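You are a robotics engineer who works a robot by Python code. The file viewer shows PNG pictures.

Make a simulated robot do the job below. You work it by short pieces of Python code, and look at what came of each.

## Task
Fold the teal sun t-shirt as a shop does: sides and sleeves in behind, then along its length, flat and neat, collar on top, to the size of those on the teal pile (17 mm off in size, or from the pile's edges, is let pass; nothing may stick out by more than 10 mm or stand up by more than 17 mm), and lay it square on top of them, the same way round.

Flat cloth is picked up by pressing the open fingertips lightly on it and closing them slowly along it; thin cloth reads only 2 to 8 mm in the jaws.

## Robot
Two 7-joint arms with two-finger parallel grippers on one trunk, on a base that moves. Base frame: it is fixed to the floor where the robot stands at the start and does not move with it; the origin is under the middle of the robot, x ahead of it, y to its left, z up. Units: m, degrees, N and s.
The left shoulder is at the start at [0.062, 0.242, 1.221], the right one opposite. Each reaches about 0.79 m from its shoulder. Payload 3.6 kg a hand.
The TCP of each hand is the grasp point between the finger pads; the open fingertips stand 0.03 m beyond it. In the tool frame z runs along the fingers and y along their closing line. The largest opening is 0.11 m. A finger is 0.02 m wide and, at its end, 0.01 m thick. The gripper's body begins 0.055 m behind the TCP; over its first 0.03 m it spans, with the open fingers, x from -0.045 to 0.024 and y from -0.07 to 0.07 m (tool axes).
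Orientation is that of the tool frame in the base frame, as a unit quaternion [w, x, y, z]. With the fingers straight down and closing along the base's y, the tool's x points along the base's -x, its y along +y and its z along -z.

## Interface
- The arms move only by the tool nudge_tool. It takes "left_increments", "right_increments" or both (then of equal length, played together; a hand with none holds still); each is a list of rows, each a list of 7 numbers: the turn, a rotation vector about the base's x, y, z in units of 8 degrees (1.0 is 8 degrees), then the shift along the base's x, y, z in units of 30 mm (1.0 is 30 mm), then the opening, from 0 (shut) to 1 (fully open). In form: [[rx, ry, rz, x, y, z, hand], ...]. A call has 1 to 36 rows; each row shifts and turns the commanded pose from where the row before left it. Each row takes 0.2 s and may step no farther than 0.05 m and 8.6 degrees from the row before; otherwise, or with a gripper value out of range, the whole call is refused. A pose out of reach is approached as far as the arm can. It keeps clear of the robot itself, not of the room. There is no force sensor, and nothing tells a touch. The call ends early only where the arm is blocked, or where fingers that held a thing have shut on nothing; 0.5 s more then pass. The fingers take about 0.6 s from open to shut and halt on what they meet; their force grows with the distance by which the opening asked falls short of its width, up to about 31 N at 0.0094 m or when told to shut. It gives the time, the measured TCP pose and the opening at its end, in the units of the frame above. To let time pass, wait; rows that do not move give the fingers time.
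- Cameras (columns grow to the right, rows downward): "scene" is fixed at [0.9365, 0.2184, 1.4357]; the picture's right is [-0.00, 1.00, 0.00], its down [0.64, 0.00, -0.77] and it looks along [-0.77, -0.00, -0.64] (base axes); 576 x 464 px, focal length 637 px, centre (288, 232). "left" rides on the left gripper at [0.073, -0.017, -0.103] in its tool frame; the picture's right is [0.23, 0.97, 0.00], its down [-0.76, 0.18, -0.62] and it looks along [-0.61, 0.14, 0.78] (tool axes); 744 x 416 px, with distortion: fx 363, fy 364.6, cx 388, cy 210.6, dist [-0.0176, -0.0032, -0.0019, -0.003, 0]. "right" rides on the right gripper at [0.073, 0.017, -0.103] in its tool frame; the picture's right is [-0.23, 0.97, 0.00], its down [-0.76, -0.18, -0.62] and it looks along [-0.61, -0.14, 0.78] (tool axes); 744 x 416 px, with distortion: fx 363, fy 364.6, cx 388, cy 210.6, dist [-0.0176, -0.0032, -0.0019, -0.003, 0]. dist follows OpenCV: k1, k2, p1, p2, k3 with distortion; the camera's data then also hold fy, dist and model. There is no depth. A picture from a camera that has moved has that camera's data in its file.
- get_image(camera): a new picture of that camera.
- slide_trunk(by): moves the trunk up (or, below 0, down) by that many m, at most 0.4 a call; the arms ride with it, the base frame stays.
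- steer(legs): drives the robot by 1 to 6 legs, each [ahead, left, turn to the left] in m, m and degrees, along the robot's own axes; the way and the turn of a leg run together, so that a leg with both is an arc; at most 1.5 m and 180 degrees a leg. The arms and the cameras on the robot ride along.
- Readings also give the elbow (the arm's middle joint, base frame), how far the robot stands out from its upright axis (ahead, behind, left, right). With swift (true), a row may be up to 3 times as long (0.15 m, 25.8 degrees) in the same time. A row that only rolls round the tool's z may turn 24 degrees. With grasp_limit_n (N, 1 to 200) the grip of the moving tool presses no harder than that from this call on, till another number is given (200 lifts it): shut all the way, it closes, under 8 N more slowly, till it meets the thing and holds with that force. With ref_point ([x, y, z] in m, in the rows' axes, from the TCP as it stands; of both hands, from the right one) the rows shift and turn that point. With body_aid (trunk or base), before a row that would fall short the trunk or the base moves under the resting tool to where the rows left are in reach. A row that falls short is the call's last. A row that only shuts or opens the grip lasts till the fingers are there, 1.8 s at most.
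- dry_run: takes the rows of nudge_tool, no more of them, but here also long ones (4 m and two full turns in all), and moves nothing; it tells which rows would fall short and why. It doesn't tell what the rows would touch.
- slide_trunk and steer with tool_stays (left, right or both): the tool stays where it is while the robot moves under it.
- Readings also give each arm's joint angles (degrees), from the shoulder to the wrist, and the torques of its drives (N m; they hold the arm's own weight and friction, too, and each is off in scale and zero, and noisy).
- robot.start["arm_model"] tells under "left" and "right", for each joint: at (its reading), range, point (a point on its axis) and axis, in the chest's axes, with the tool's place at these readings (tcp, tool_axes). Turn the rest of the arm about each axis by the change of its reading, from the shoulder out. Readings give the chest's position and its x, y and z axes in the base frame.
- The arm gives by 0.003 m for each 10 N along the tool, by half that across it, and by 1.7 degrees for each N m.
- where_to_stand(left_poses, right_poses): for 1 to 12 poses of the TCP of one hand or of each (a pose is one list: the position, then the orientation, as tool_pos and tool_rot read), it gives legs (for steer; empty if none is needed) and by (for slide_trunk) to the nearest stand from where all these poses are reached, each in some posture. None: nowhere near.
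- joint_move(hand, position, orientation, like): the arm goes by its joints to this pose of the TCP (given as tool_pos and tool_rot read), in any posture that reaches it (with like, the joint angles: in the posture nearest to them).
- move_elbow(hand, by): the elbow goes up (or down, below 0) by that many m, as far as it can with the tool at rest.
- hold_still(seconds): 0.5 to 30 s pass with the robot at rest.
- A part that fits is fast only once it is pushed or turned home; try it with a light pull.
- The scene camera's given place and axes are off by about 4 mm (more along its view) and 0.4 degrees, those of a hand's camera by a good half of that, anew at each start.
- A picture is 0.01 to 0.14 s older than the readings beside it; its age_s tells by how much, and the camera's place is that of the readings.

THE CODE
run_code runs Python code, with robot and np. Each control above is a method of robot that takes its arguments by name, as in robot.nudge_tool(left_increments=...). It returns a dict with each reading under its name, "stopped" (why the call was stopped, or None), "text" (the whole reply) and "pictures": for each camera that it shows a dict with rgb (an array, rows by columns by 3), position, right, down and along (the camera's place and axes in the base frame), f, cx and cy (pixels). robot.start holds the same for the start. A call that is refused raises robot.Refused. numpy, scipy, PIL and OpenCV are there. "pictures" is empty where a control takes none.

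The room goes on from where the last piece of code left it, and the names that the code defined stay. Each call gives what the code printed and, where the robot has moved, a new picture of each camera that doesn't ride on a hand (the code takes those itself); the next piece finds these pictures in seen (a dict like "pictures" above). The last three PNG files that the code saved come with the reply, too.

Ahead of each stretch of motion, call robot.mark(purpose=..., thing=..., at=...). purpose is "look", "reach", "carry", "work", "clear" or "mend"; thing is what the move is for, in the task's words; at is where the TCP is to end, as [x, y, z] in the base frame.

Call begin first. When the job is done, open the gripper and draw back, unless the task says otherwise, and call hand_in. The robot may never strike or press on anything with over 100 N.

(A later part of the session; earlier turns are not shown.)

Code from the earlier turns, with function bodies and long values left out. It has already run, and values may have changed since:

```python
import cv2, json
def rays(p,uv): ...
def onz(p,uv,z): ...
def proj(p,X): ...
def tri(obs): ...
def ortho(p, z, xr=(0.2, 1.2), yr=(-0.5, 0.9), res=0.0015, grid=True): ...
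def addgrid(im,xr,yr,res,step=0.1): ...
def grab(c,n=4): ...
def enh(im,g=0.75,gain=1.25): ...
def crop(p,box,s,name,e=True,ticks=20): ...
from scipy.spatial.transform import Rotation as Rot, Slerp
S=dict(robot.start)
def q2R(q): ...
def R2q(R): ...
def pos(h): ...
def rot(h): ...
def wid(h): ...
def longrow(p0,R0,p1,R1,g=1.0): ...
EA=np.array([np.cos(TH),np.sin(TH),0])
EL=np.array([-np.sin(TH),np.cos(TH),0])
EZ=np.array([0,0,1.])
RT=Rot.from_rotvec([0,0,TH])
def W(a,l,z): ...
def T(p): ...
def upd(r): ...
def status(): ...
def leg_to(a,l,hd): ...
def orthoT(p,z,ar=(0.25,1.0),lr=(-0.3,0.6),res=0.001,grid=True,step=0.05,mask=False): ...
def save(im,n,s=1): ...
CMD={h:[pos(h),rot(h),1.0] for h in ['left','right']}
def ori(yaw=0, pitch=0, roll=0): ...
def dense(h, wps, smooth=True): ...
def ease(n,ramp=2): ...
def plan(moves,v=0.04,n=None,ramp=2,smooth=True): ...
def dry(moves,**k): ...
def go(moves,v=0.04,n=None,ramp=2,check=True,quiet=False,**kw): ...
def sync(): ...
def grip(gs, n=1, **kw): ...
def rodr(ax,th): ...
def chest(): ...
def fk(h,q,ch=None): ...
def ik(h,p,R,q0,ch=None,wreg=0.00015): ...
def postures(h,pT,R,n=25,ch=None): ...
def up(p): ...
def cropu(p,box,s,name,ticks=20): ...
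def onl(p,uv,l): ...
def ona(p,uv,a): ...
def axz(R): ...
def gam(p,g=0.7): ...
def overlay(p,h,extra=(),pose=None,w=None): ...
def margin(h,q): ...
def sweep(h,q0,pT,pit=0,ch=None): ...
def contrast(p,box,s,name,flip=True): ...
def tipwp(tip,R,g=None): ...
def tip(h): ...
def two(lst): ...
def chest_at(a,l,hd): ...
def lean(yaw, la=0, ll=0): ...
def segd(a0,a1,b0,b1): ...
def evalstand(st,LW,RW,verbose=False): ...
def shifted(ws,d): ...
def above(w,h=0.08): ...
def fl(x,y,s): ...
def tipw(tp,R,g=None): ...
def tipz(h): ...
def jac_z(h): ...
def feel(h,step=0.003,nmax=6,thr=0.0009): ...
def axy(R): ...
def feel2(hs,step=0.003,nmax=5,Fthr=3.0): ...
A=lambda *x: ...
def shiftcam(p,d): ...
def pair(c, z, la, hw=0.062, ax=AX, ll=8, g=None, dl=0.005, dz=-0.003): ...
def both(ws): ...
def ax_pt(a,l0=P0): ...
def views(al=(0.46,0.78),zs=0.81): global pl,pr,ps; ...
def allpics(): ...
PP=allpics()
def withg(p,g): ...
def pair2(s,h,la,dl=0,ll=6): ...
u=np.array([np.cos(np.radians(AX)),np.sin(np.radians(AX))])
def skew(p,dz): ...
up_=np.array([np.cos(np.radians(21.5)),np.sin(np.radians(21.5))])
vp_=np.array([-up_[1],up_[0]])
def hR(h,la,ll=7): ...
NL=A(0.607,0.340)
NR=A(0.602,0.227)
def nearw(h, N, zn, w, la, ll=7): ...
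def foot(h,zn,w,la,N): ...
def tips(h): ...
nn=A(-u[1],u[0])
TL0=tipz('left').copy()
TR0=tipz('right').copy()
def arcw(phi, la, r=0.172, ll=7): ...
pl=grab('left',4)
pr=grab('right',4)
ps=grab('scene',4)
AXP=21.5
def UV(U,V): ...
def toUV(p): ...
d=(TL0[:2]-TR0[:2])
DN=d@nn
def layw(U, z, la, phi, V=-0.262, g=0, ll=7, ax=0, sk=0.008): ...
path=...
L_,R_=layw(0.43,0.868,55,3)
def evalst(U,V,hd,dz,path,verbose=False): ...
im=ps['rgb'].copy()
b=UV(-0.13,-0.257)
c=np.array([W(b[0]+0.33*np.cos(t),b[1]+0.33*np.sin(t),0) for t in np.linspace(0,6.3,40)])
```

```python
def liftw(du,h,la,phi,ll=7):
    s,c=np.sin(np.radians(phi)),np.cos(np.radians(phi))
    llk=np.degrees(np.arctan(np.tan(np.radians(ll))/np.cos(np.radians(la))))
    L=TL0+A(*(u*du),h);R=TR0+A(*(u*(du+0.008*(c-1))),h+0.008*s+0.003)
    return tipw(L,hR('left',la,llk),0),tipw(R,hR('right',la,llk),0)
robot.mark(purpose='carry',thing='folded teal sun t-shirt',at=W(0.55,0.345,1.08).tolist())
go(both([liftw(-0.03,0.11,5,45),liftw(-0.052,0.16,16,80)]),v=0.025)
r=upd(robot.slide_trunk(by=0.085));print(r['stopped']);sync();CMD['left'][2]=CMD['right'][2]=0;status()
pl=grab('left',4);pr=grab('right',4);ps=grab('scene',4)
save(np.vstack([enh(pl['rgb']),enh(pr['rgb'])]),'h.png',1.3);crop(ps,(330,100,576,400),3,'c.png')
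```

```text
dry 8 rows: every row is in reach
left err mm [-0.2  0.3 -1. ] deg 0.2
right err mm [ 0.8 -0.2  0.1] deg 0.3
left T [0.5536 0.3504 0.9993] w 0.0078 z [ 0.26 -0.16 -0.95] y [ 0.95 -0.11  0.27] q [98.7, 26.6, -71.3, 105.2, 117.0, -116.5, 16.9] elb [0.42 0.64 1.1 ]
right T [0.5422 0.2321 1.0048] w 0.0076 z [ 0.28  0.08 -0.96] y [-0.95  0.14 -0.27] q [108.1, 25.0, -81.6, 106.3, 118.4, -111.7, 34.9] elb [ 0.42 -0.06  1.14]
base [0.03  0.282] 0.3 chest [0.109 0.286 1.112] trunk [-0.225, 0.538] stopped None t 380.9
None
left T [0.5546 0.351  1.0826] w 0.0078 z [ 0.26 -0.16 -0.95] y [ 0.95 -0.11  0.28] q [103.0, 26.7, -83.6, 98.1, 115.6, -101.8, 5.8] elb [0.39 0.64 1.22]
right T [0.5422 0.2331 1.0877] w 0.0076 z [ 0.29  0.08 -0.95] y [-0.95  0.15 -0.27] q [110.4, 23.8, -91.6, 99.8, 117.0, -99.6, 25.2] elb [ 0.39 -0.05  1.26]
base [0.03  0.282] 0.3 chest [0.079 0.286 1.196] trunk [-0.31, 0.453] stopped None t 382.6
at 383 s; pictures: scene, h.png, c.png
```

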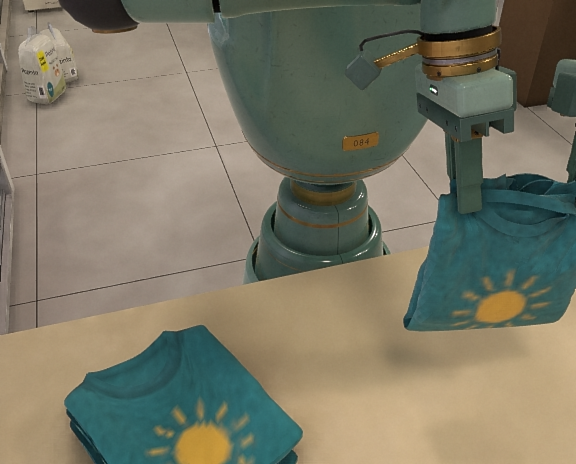

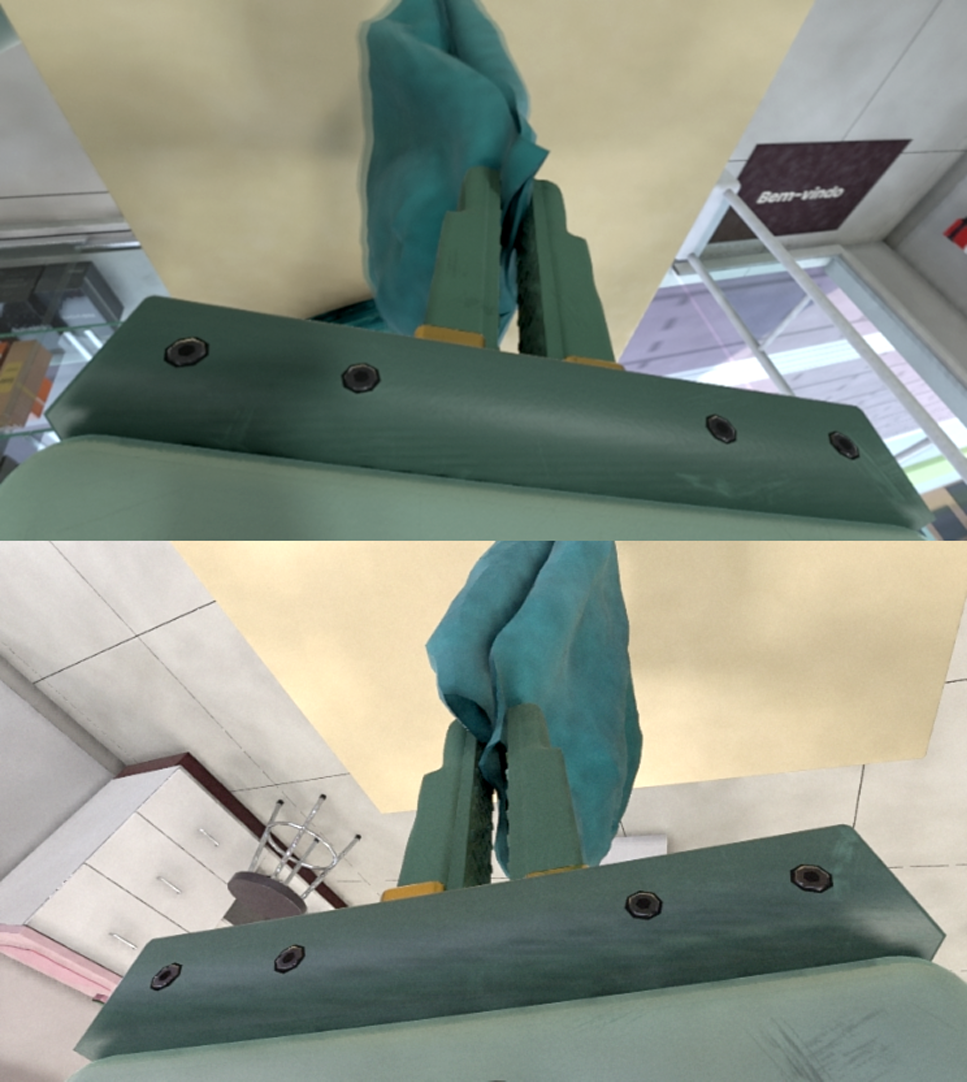

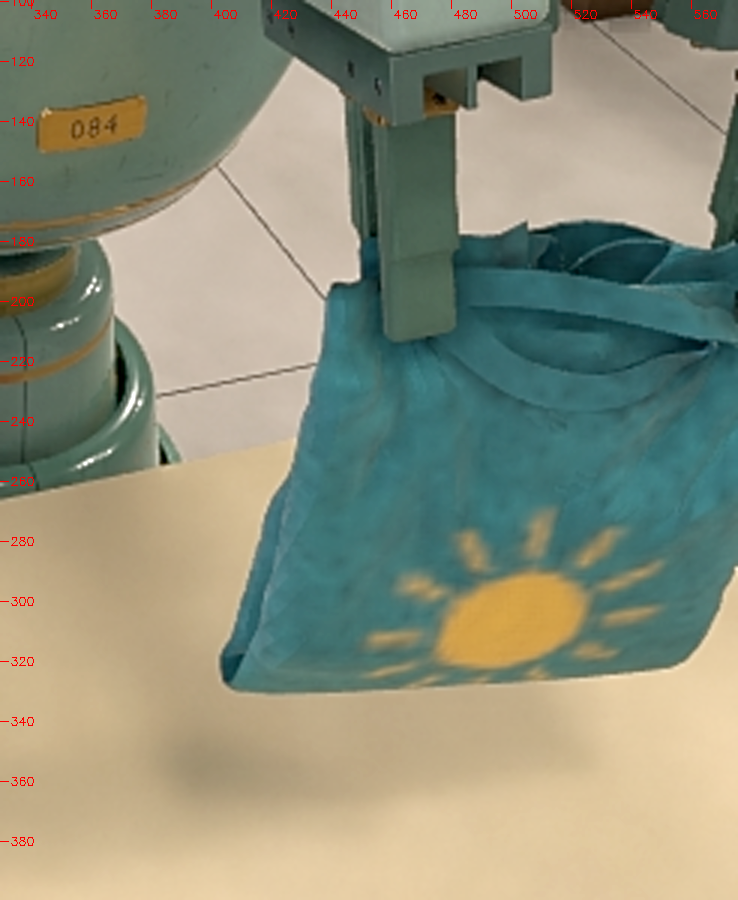

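```python
ps=grab('scene',4);pl=grab('left',3);pr=grab('right',3)
def onplane(p,uv,nrm,c):
    d=rays(p,np.array(uv,float));N=W(*nrm,0)-W(0,0,0);t=(c-p['position']@N)/(d@N);return np.array([T(x) for x in p['position']+d*t[:,None]])
c0=tipz('left')[:2]@u;print(tipz('left'),tipz('right'),c0)
for off in (0,0.015):
    X=onplane(ps,[(405,329),(480,327),(555,321),(440,195),(520,302)],u,c0+off);print(np.c_[X,X[:,:2]@nn].round(3))
crop(ps,(380,150,576,350),4,'c.png')
print(leg_to(*UV(-0.125,-0.257),21.5))
```

```text
[0.56244625 0.3463276  1.05401903] [0.55085743 0.23550004 1.05907825] 0.5109716731437888
[[0.542 0.196 0.897 0.267]
 [0.554 0.286 0.884 0.358]
 [0.567 0.379 0.877 0.451]
 [0.544 0.207 1.081 0.278]
 [0.56  0.326 0.918 0.398]]
[[0.556 0.188 0.915 0.26 ]
 [0.568 0.274 0.902 0.348]
 [0.58  0.364 0.896 0.438]
 [0.558 0.198 1.093 0.271]
 [0.573 0.313 0.935 0.387]]
[-0.1592438997689948, -0.549595937900069, 21.200000000000003]
at 383 s; pictures: c.png
```

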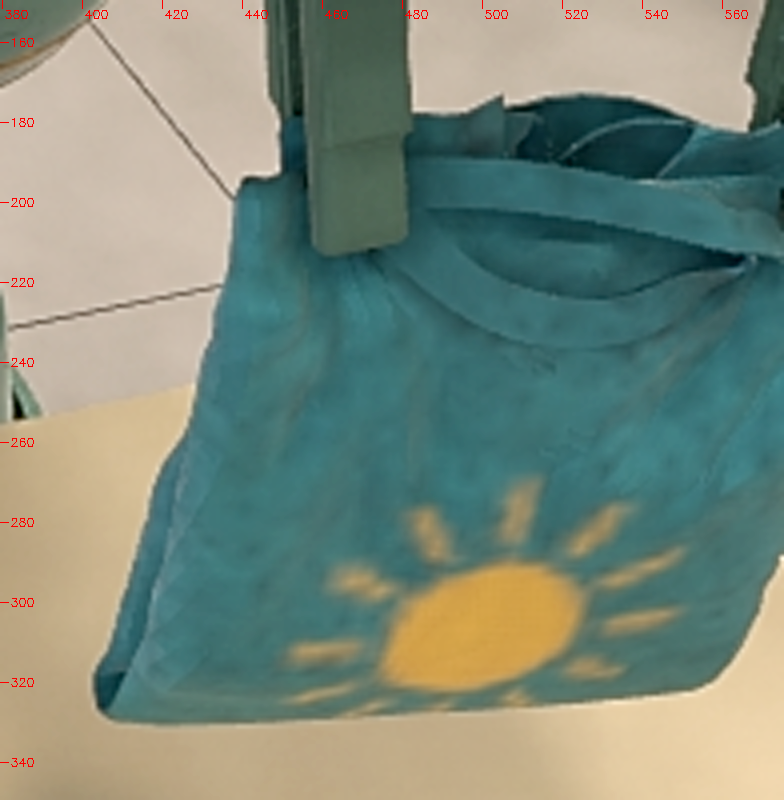

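```python
robot.mark(purpose='carry',thing='folded teal sun t-shirt to the teal pile',at=W(*UV(0.40,-0.2),1.08).tolist())
r=upd(robot.steer(legs=[leg_to(*UV(-0.125,-0.257),21.5)]));print(r['stopped'],r['text'][-300:]);sync();CMD['left'][2]=CMD['right'][2]=0;status()
print(toUV(tipz('left')),toUV(tipz('right')))
pl=grab('left',3);pr=grab('right',3);ps=grab('scene',4)
save(np.vstack([enh(pl['rgb']),enh(pr['rgb'])]),'h.png',1.3);crop(ps,(0,100,360,464),3,'c.png')
```

```text
None ight_elbow: [0.5509, -0.3198, 1.2572]
trunk travel left (down, up): [-0.309, 0.454]
robot x, y, heading: [0.0561, -0.2762, 38.5]
stands out: [0.57, 0.32, 0.42, 0.4]
chest position: [0.0968, -0.2425, 1.1962]
chest axes: [[0.7778, 0.6128, -0.1398], [-0.6189, 0.7855, -0.0004], [0.1096, 0.0868, 0.9902]]
left T [ 0.4414 -0.0289  1.0841] w 0.0078 z [ 0.3  -0.05 -0.95] y [0.93 0.24 0.28] q [103.0, 26.7, -83.5, 97.9, 115.9, -101.9, 5.7] elb [0.18 0.18 1.22]
right T [ 0.4726 -0.1436  1.0894] w 0.0076 z [ 0.24  0.18 -0.95] y [-0.94 -0.2  -0.28] q [110.5, 23.9, -91.5, 99.9, 117.0, -99.7, 25.4] elb [ 0.43 -0.47  1.26]
base [-0.028 -0.28 ] 21.4 chest [ 0.021 -0.26   1.196] trunk [-0.309, 0.454] stopped None t 387.3
[[ 0.40783552 -0.19343247  1.05550506]] [[ 0.39582877 -0.30448925  1.06080576]]
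at 387 s; pictures: scene, h.png, c.png
```

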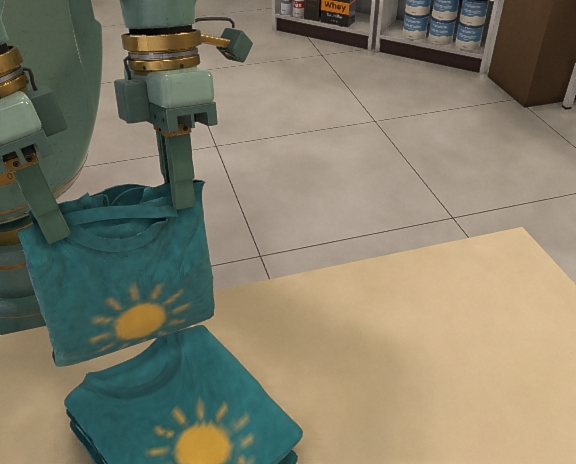

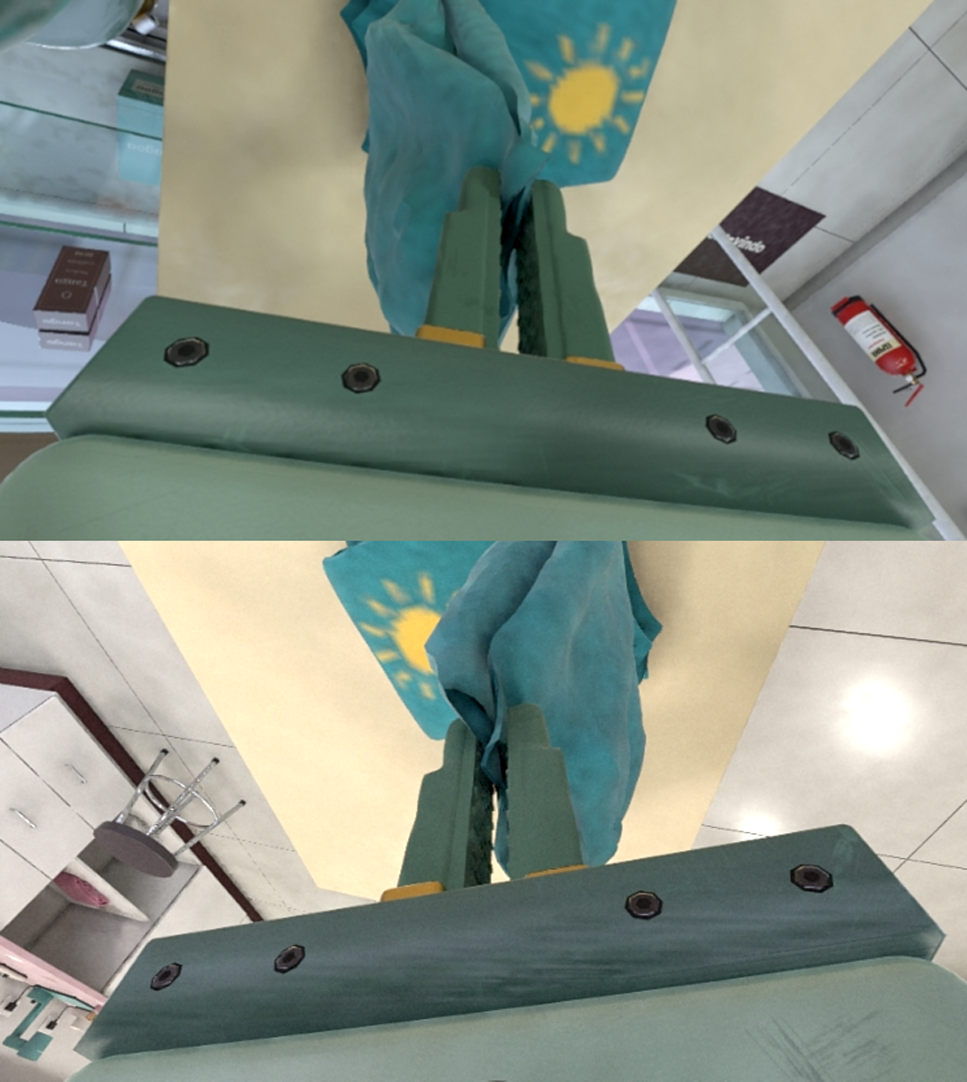

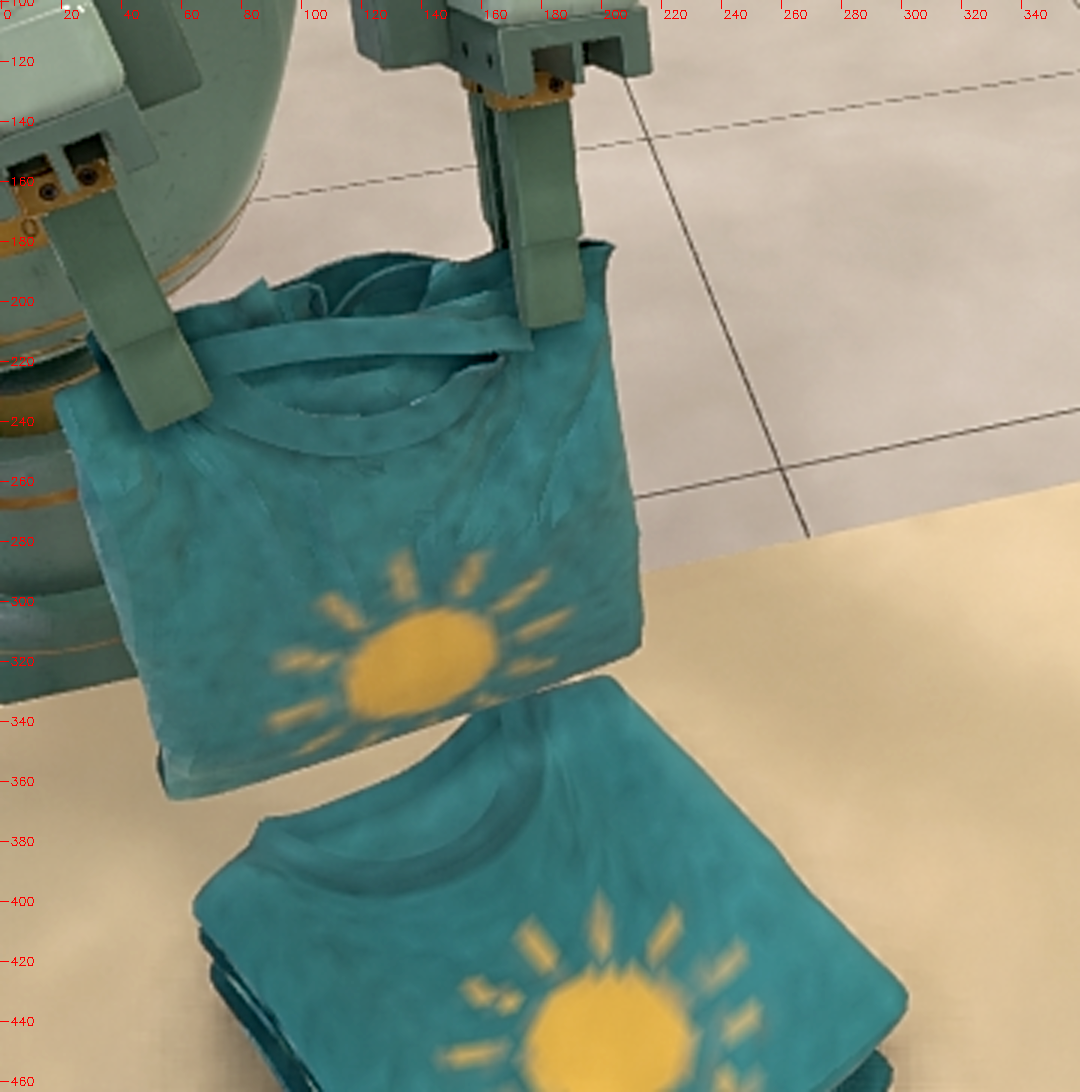

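```python
def orthoU(p,z,ur=(0.33,0.65),vr=(-0.40,-0.12),res=0.0005,step=0.02,grid=True):
    Us=np.arange(ur[1],ur[0],-res);Vs=np.arange(vr[1],vr[0],-res);V_,U_=np.meshgrid(Vs,Us)
    al=U_.reshape(-1,1)*up_+V_.reshape(-1,1)*vp_
    X=al[:,:1]*EA+al[:,1:]*EL+z*EZ;uv,dep,r2=proj(p,X);uv[(dep<=0.01)|(r2>2.2)]=-10
    im=np.ascontiguousarray(enh(cv2.remap(p['rgb'],uv[:,0].reshape(U_.shape).astype(np.float32),uv[:,1].reshape(U_.shape).astype(np.float32),cv2.INTER_CUBIC)))
    return addgrid(im,ur,vr,res,step) if grid else im
PP['atpile']=(pl,pr,ps);PP['scene_pile']=ps
save(np.hstack([orthoU(pl,0.849),orthoU(pr,0.846),orthoU(ps,0.848)]),'o.png',0.95)
crop(pl,(0,0,260,416),3,'a.png')
crop(overlay(overlay(ps,'left'),'right'),(0,150,240,280),5,'c.png')
for uv in [(60,130),(60,260),(20,300),(60,20)]:
    print(uv,T(onz(pl,A(*uv),0.0)[0]).round(2),T(onz(pl,A(*uv),0.5)[0]).round(2))
```

```text
(60, 130) [ 0.01 -0.95  0.  ] [ 0.17 -0.53  0.5 ]
(60, 260) [-0.04 -1.67  0.  ] [ 0.14 -0.94  0.5 ]
(20, 300) [-0.21 -2.02  0.  ] [ 0.04 -1.14  0.5 ]
(60, 20) [ 0.04 -0.58  0.  ] [ 0.18 -0.31  0.5 ]
at 387 s; pictures: o.png, a.png, c.png
```

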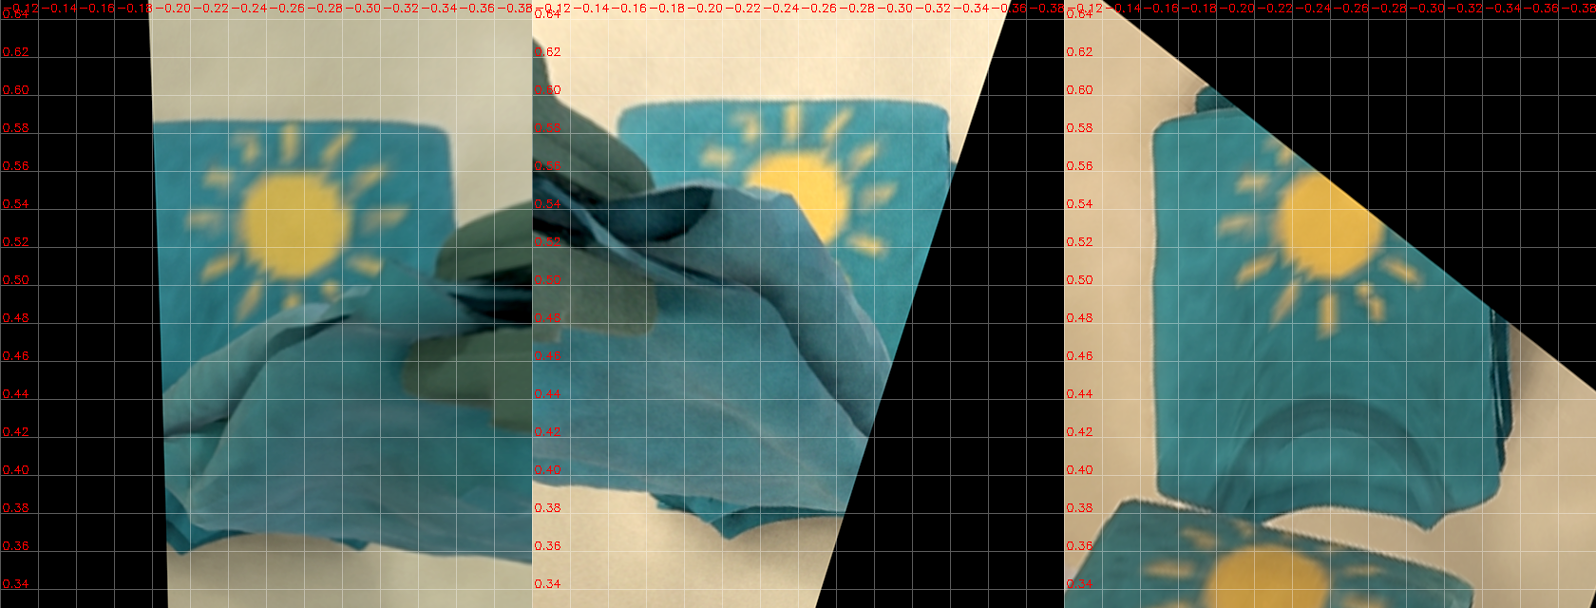

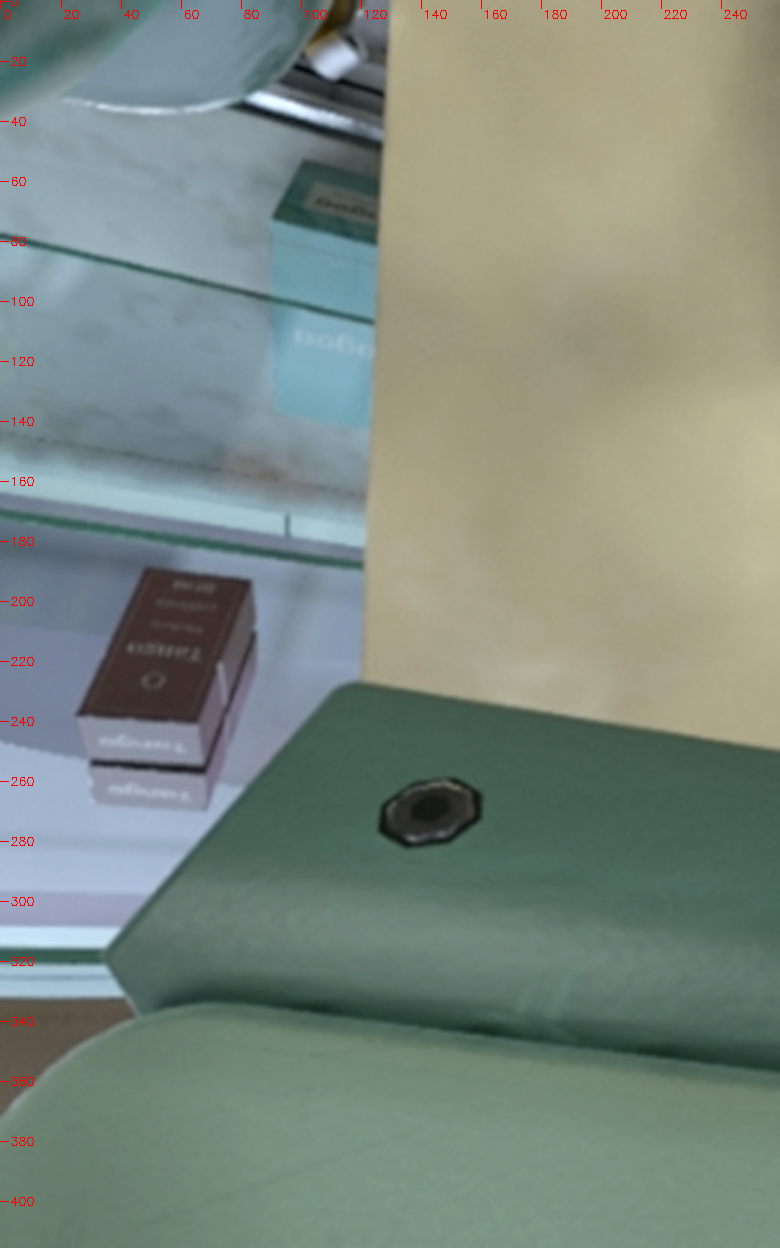

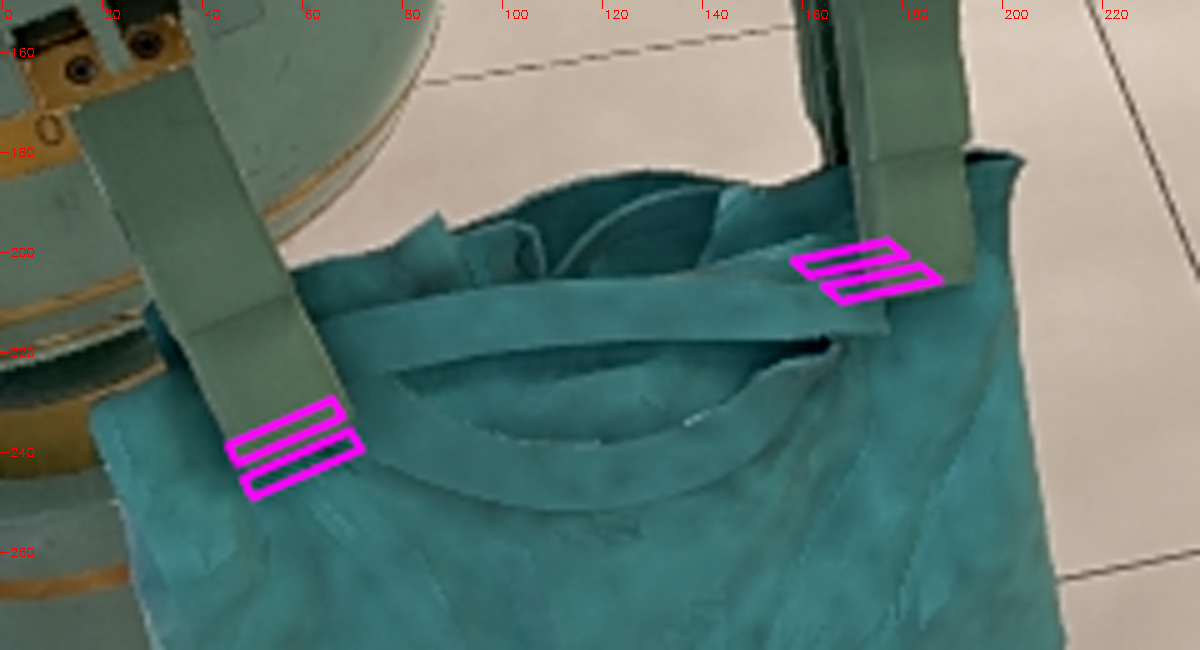

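```python
def orthoV(p,ang,c,nr,zr,res=0.0005,step=0.02):
    t=np.radians(ang);e=A(np.cos(t),np.sin(t));n=A(-e[1],e[0])
    Zs=np.arange(zr[1],zr[0],-res);Ns=np.arange(nr[1],nr[0],-res);N_,Z_=np.meshgrid(Ns,Zs)
    al=c*e+N_.reshape(-1,1)*n;X=al[:,:1]*EA+al[:,1:]*EL+Z_.reshape(-1,1)*EZ
    uv,dep,r2=proj(p,X)
    im=np.ascontiguousarray(enh(cv2.remap(p['rgb'],uv[:,0].reshape(Z_.shape).astype(np.float32),uv[:,1].reshape(Z_.shape).astype(np.float32),cv2.INTER_CUBIC)))
    return addgrid(im,zr,nr,res,step)
ps=grab('scene',6)
ang=13.4;e=A(np.cos(np.radians(ang)),np.sin(np.radians(ang)));n=A(-e[1],e[0])
print(tipz('left')[:2]@e,tipz('left')[:2]@n,tipz('right')[:2]@e,tipz('right')[:2]@n)
c=tipz('left')[:2]@e
save(np.hstack([orthoV(ps,ang,c+0.005,(-0.33,-0.07),(0.85,1.12)),orthoV(ps,ang,c+0.02,(-0.33,-0.07),(0.85,1.12))]),'o.png',1.4)
```

```text
0.43102168668415974 -0.1340381896580518 0.43478275792385007 -0.24567880140228626
at 387 s; pictures: o.png
```

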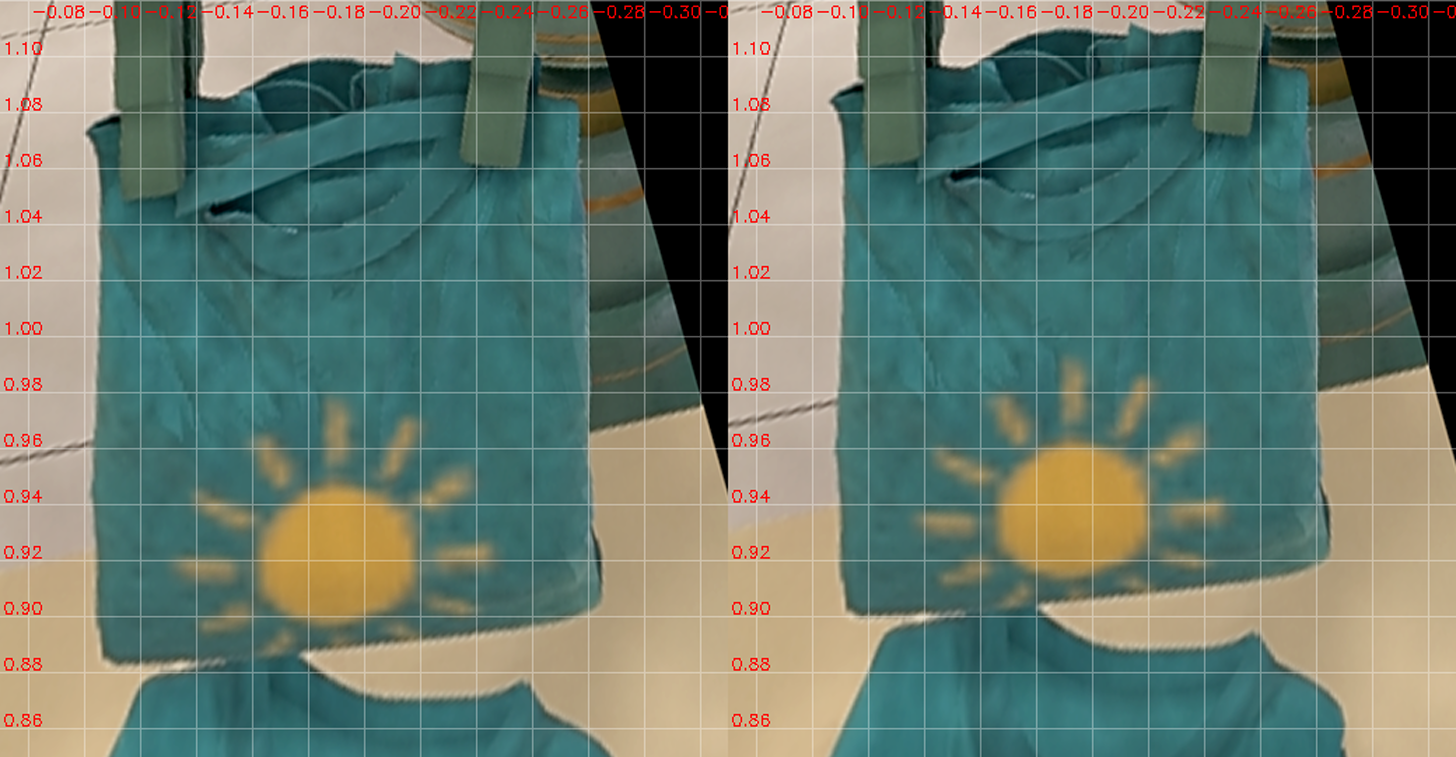

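```python
def layw(U,z,la,phi,V=-0.2575,g=0,ll=7,ax=0,sk=0.004):
    c,s=np.cos(np.radians(phi)),np.sin(np.radians(phi))
    Ra=RT*Rot.from_euler('z',AXP+ax,degrees=True)*RT.inv();t=np.radians(ax)
    llk=np.degrees(np.arctan(np.tan(np.radians(ll))/np.cos(np.radians(la))))
    L=A(*(UV(U-0.0635*t,V+0.0635)-[0.003,0.005]),z+0.003);R=A(*UV(U-sk*c+0.052*t,V-0.052),z+sk*s)
    return tipw(L,Ra*lean(-90,la,-llk),g),tipw(R,Ra*lean(90,la,llk),g)
robot.mark(purpose='carry',thing='folded teal sun t-shirt onto the teal pile',at=W(*UV(0.60,-0.197),1.06).tolist())
go(both([layw(0.52,1.052,22,90),layw(0.608,1.035,26,90)]),v=0.022,ramp=3)
pl=grab('left',3);pr=grab('right',3);ps=grab('scene',3)
save(np.vstack([enh(pl['rgb']),enh(pr['rgb'])]),'h.png',1.3)
save(np.hstack([orthoU(pl,0.856,(0.45,0.7)),orthoU(pr,0.853,(0.45,0.7))]),'o.png',1.2)
```

```text
dry 13 rows: every row is in reach
left err mm [-0.1 -0.7 -0.6] deg 0.2
right err mm [-0.2 -0.9 -0.9] deg 0.2
left T [0.6202 0.0352 1.0642] w 0.0076 z [ 0.45  0.04 -0.89] y [0.83 0.35 0.43] q [98.2, 2.0, -77.8, 37.8, 96.3, -86.2, -28.7] elb [0.25 0.07 1.2 ]
right T [ 0.6681 -0.0742  1.0649] w 0.0074 z [ 0.36  0.28 -0.89] y [-0.85 -0.31 -0.43] q [99.2, 0.5, -80.0, 33.9, 98.7, -83.9, -32.3] elb [ 0.41 -0.34  1.21]
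base [-0.028 -0.28 ] 21.4 chest [ 0.021 -0.26   1.196] trunk [-0.309, 0.454] stopped None t 390.5
at 392 s; pictures: scene, h.png, o.png
```

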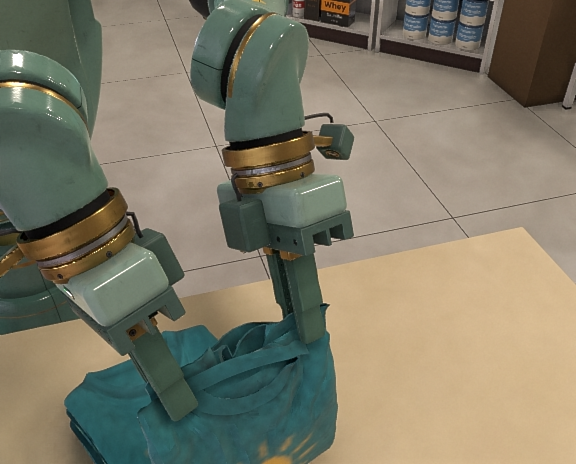

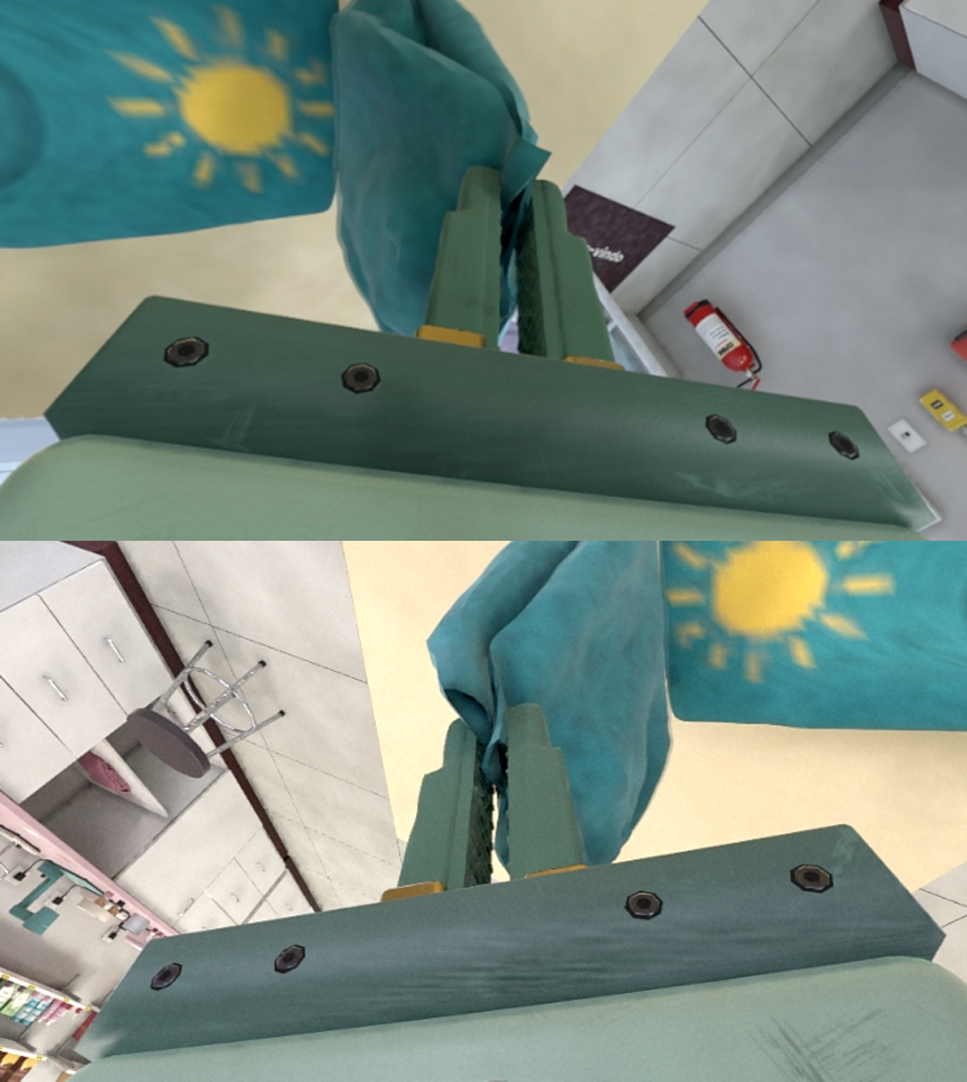

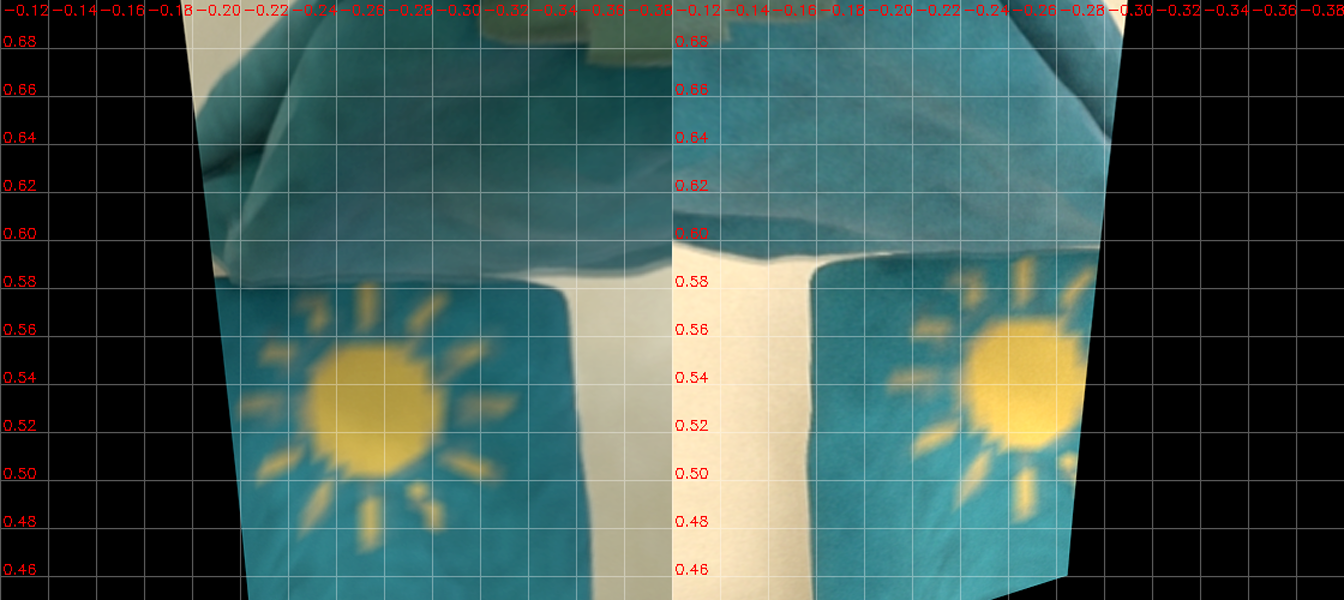

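```python
robot.mark(purpose='carry',thing='folded teal sun t-shirt onto the teal pile',at=W(*UV(0.50,-0.197),1.0).tolist())
go(both([layw(0.598,1.015,28,85),layw(0.565,1.0,33,72),layw(0.52,0.977,40,52)]),v=0.014,ramp=2)
pl=grab('left',3);pr=grab('right',3);ps=grab('scene',3)
save(np.vstack([enh(pl['rgb']),enh(pr['rgb'])]),'h.png',1.3);crop(ps,(0,200,360,464),3,'c.png')
```

```text
dry 11 rows: every row is in reach
left err mm [-0.4 -0.6 -0.3] deg 0.1
right err mm [-0.2 -0.6  0.1] deg 0.3
left T [5.3240e-01 9.0000e-04 1.0025e+00] w 0.0076 z [ 0.64  0.12 -0.76] y [0.7  0.32 0.64] q [90.4, 23.3, -88.2, 91.4, 70.2, -81.4, 8.9] elb [0.19 0.17 1.16]
right T [ 0.5783 -0.1093  1.0031] w 0.0074 z [ 0.55  0.35 -0.76] y [-0.73 -0.24 -0.64] q [93.5, 23.2, -92.2, 90.5, 71.4, -77.6, 8.6] elb [ 0.44 -0.46  1.17]
base [-0.028 -0.28 ] 21.4 chest [ 0.021 -0.261  1.197] trunk [-0.309, 0.454] stopped None t 394.7
at 395 s; pictures: scene, h.png, c.png
```

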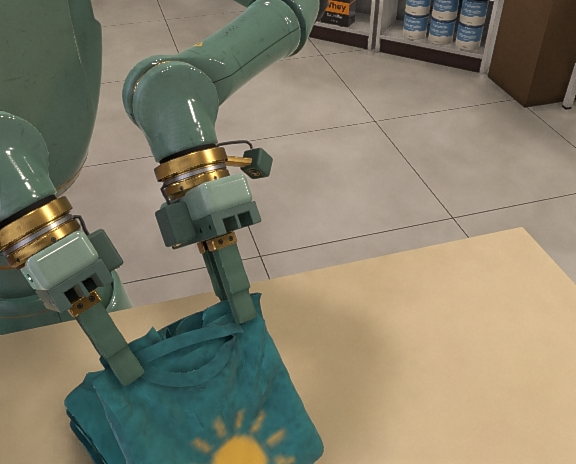

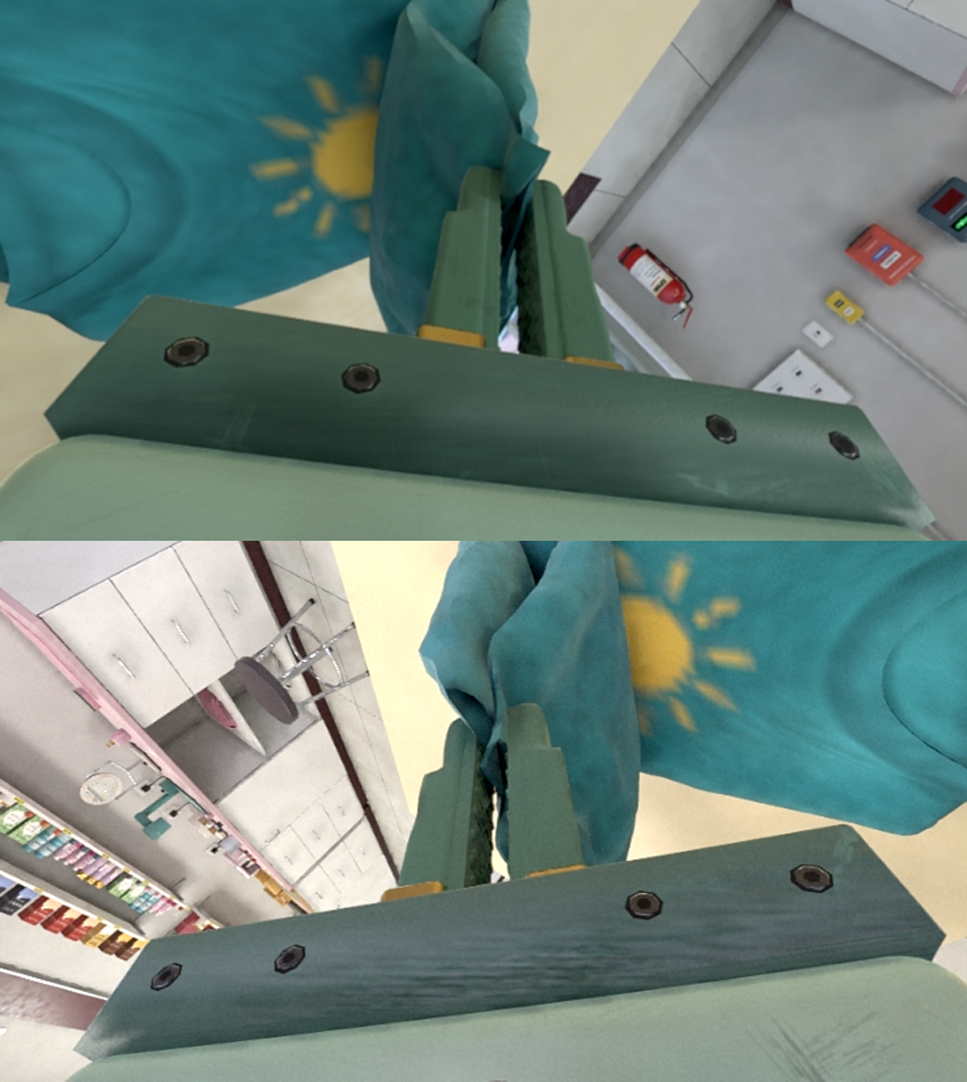

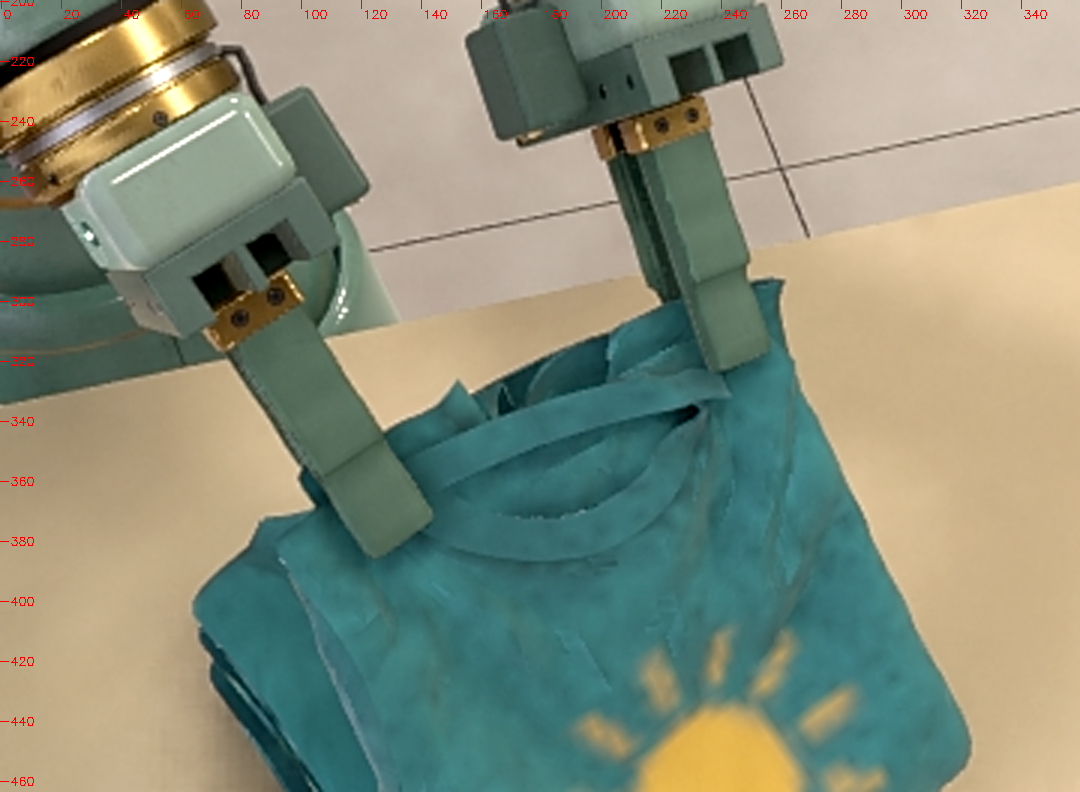

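```python
for z in (0.85,0.86,0.87): print(z,toUV(T(onz(ps,A(323,452),z))).round(3),toUV(T(onz(ps,A(302,433),z))).round(3))
print(proj(ps,np.array([W(*UV(U,V),z) for U,V,z in[(0.59,-0.167,0.865),(0.60,-0.167,0.86),(0.61,-0.167,0.86),(0.60,-0.16,0.86)]]))[0])
```

```text
0.85 [[ 0.614 -0.167  0.85 ]] [[ 0.584 -0.17   0.85 ]]
0.86 [[ 0.618 -0.171  0.86 ]] [[ 0.589 -0.174  0.86 ]]
0.87 [[ 0.623 -0.175  0.87 ]] [[ 0.594 -0.178  0.87 ]]
[[308.12159705 427.2333752 ]
 [314.31570384 436.79607857]
 [320.72635099 443.7077952 ]
 [319.5494889  433.01838711]]
at 395 s; pictures: none, as the robot has not moved
```

```python
def pR(h,la,ll=7,ax=0):
    Ra=RT*Rot.from_euler('z',AXP+ax,degrees=True)*Rot.from_euler('y',-la,degrees=True)*RT.inv()
    return Ra*(lean(-90,0,-ll) if h=='left' else lean(90,0,ll))
def layw(U,z,la,phi,V=-0.2575,g=0,ll=7,ax=0,sk=0.004):
    c,s=np.cos(np.radians(phi)),np.sin(np.radians(phi));t=np.radians(ax)
    L=A(*(UV(U-0.0635*t,V+0.0635)-[0.003,0.005]),z+0.003);R=A(*UV(U-sk*c+0.052*t,V-0.052),z+sk*s)
    return tipw(L,pR('left',la,ll,ax),g),tipw(R,pR('right',la,ll,ax),g)
print(axz(pR('left',60)),axy(pR('left',60)),axz(pR('right',60)))
print(dry(both([layw(0.478,0.942,49,35),layw(0.45,0.905,58,18),layw(0.43,0.87,66,3),layw(0.36,0.885,66,3)])))
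robot.mark(purpose='carry',thing='folded teal sun t-shirt onto the teal pile',at=W(*UV(0.41,-0.197),0.895).tolist())
go(both([layw(0.478,0.942,49,35),layw(0.452,0.908,58,18),layw(0.44,0.882,64,6)]),v=0.016,ramp=2)
pl=grab('left',3);pr=grab('right',3);ps=grab('scene',4)
save(np.vstack([enh(pl['rgb']),enh(pr['rgb'])]),'h.png',1.3);crop(ps,(0,250,360,464),3,'c.png')
save(np.hstack([orthoU(PP['scene_pile'],0.848),orthoU(ps,0.866)]),'o.png',1.2)
```

```text
[ 0.84442446  0.20164415 -0.49627308] [0.46520878 0.18325061 0.8660254 ] [ 0.75509393  0.4284229  -0.49627308]
dry 8 rows: every row is in reach
True
dry 12 rows: every row is in reach
left err mm [32.2 11.8 58.5] deg 13.0
RESYNC left clock: 397.4
left_tool_pos: [0.4676, 0.1241, 0.9566]
left_tool_rot: [0.237, 0.414, 0.8, 0.363]
left_gripper_width: 0.0076
left_joint angles: [83.0, 27.3, -94.2, 107.1, 47.4, -85.9, 24.7]
left_joint torques: [19.0, 0.15, 6.47, 2.4, -0.96, -0.37, -0.16]
left_elbow: [0.1101, 0.224, 1.1159]
right_tool_pos: [0.5377, 0.044, 0.9551]
right_tool_rot: [-0.41, 0.824, -0.368, 0.134]
right_gripper_width: 0.007
right err mm [31.3 25.3 59.6] deg 13.3
RESYNC right clock: 397.4
left_tool_pos: [0.4676, 0.1241, 0.9566]
left_tool_rot: [0.237, 0.414, 0.8, 0.363]
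left_gripper_width: 0.0076
left_joint angles: [83.0, 27.3, -94.2, 107.1, 47.4, -85.9, 24.7]
left_joint torques: [19.0, 0.15, 6.47, 2.4, -0.96, -0.37, -0.16]
left_elbow: [0.1101, 0.224, 1.1159]
right_tool_pos: [0.5377, 0.044, 0.9551]
right_tool_rot: [-0.41, 0.824, -0.368, 0.134]
right_gripper_width: 0.007
left T [ 0.4834 -0.0189  0.9566] w 0.0076 z [ 0.76  0.17 -0.62] y [0.58 0.23 0.78] q [83.0, 27.3, -94.2, 107.1, 47.4, -85.9, 24.7] elb [0.17 0.18 1.12]
right T [ 0.5269 -0.1161  0.9551] w 0.0074 z [ 0.67  0.4  -0.63] y [-0.59 -0.23 -0.77] q [85.3, 25.1, -96.8, 104.5, 48.0, -83.1, 25.0] elb [ 0.43 -0.47  1.13]
base [-0.028 -0.281] 21.4 chest [ 0.021 -0.26   1.196] trunk [-0.309, 0.454] stopped stopped in row 8 (right hand): the arm was blocked; the commanded pose is now the measured one t 397.4
at 398 s; pictures: scene, h.png, c.png, o.png
```

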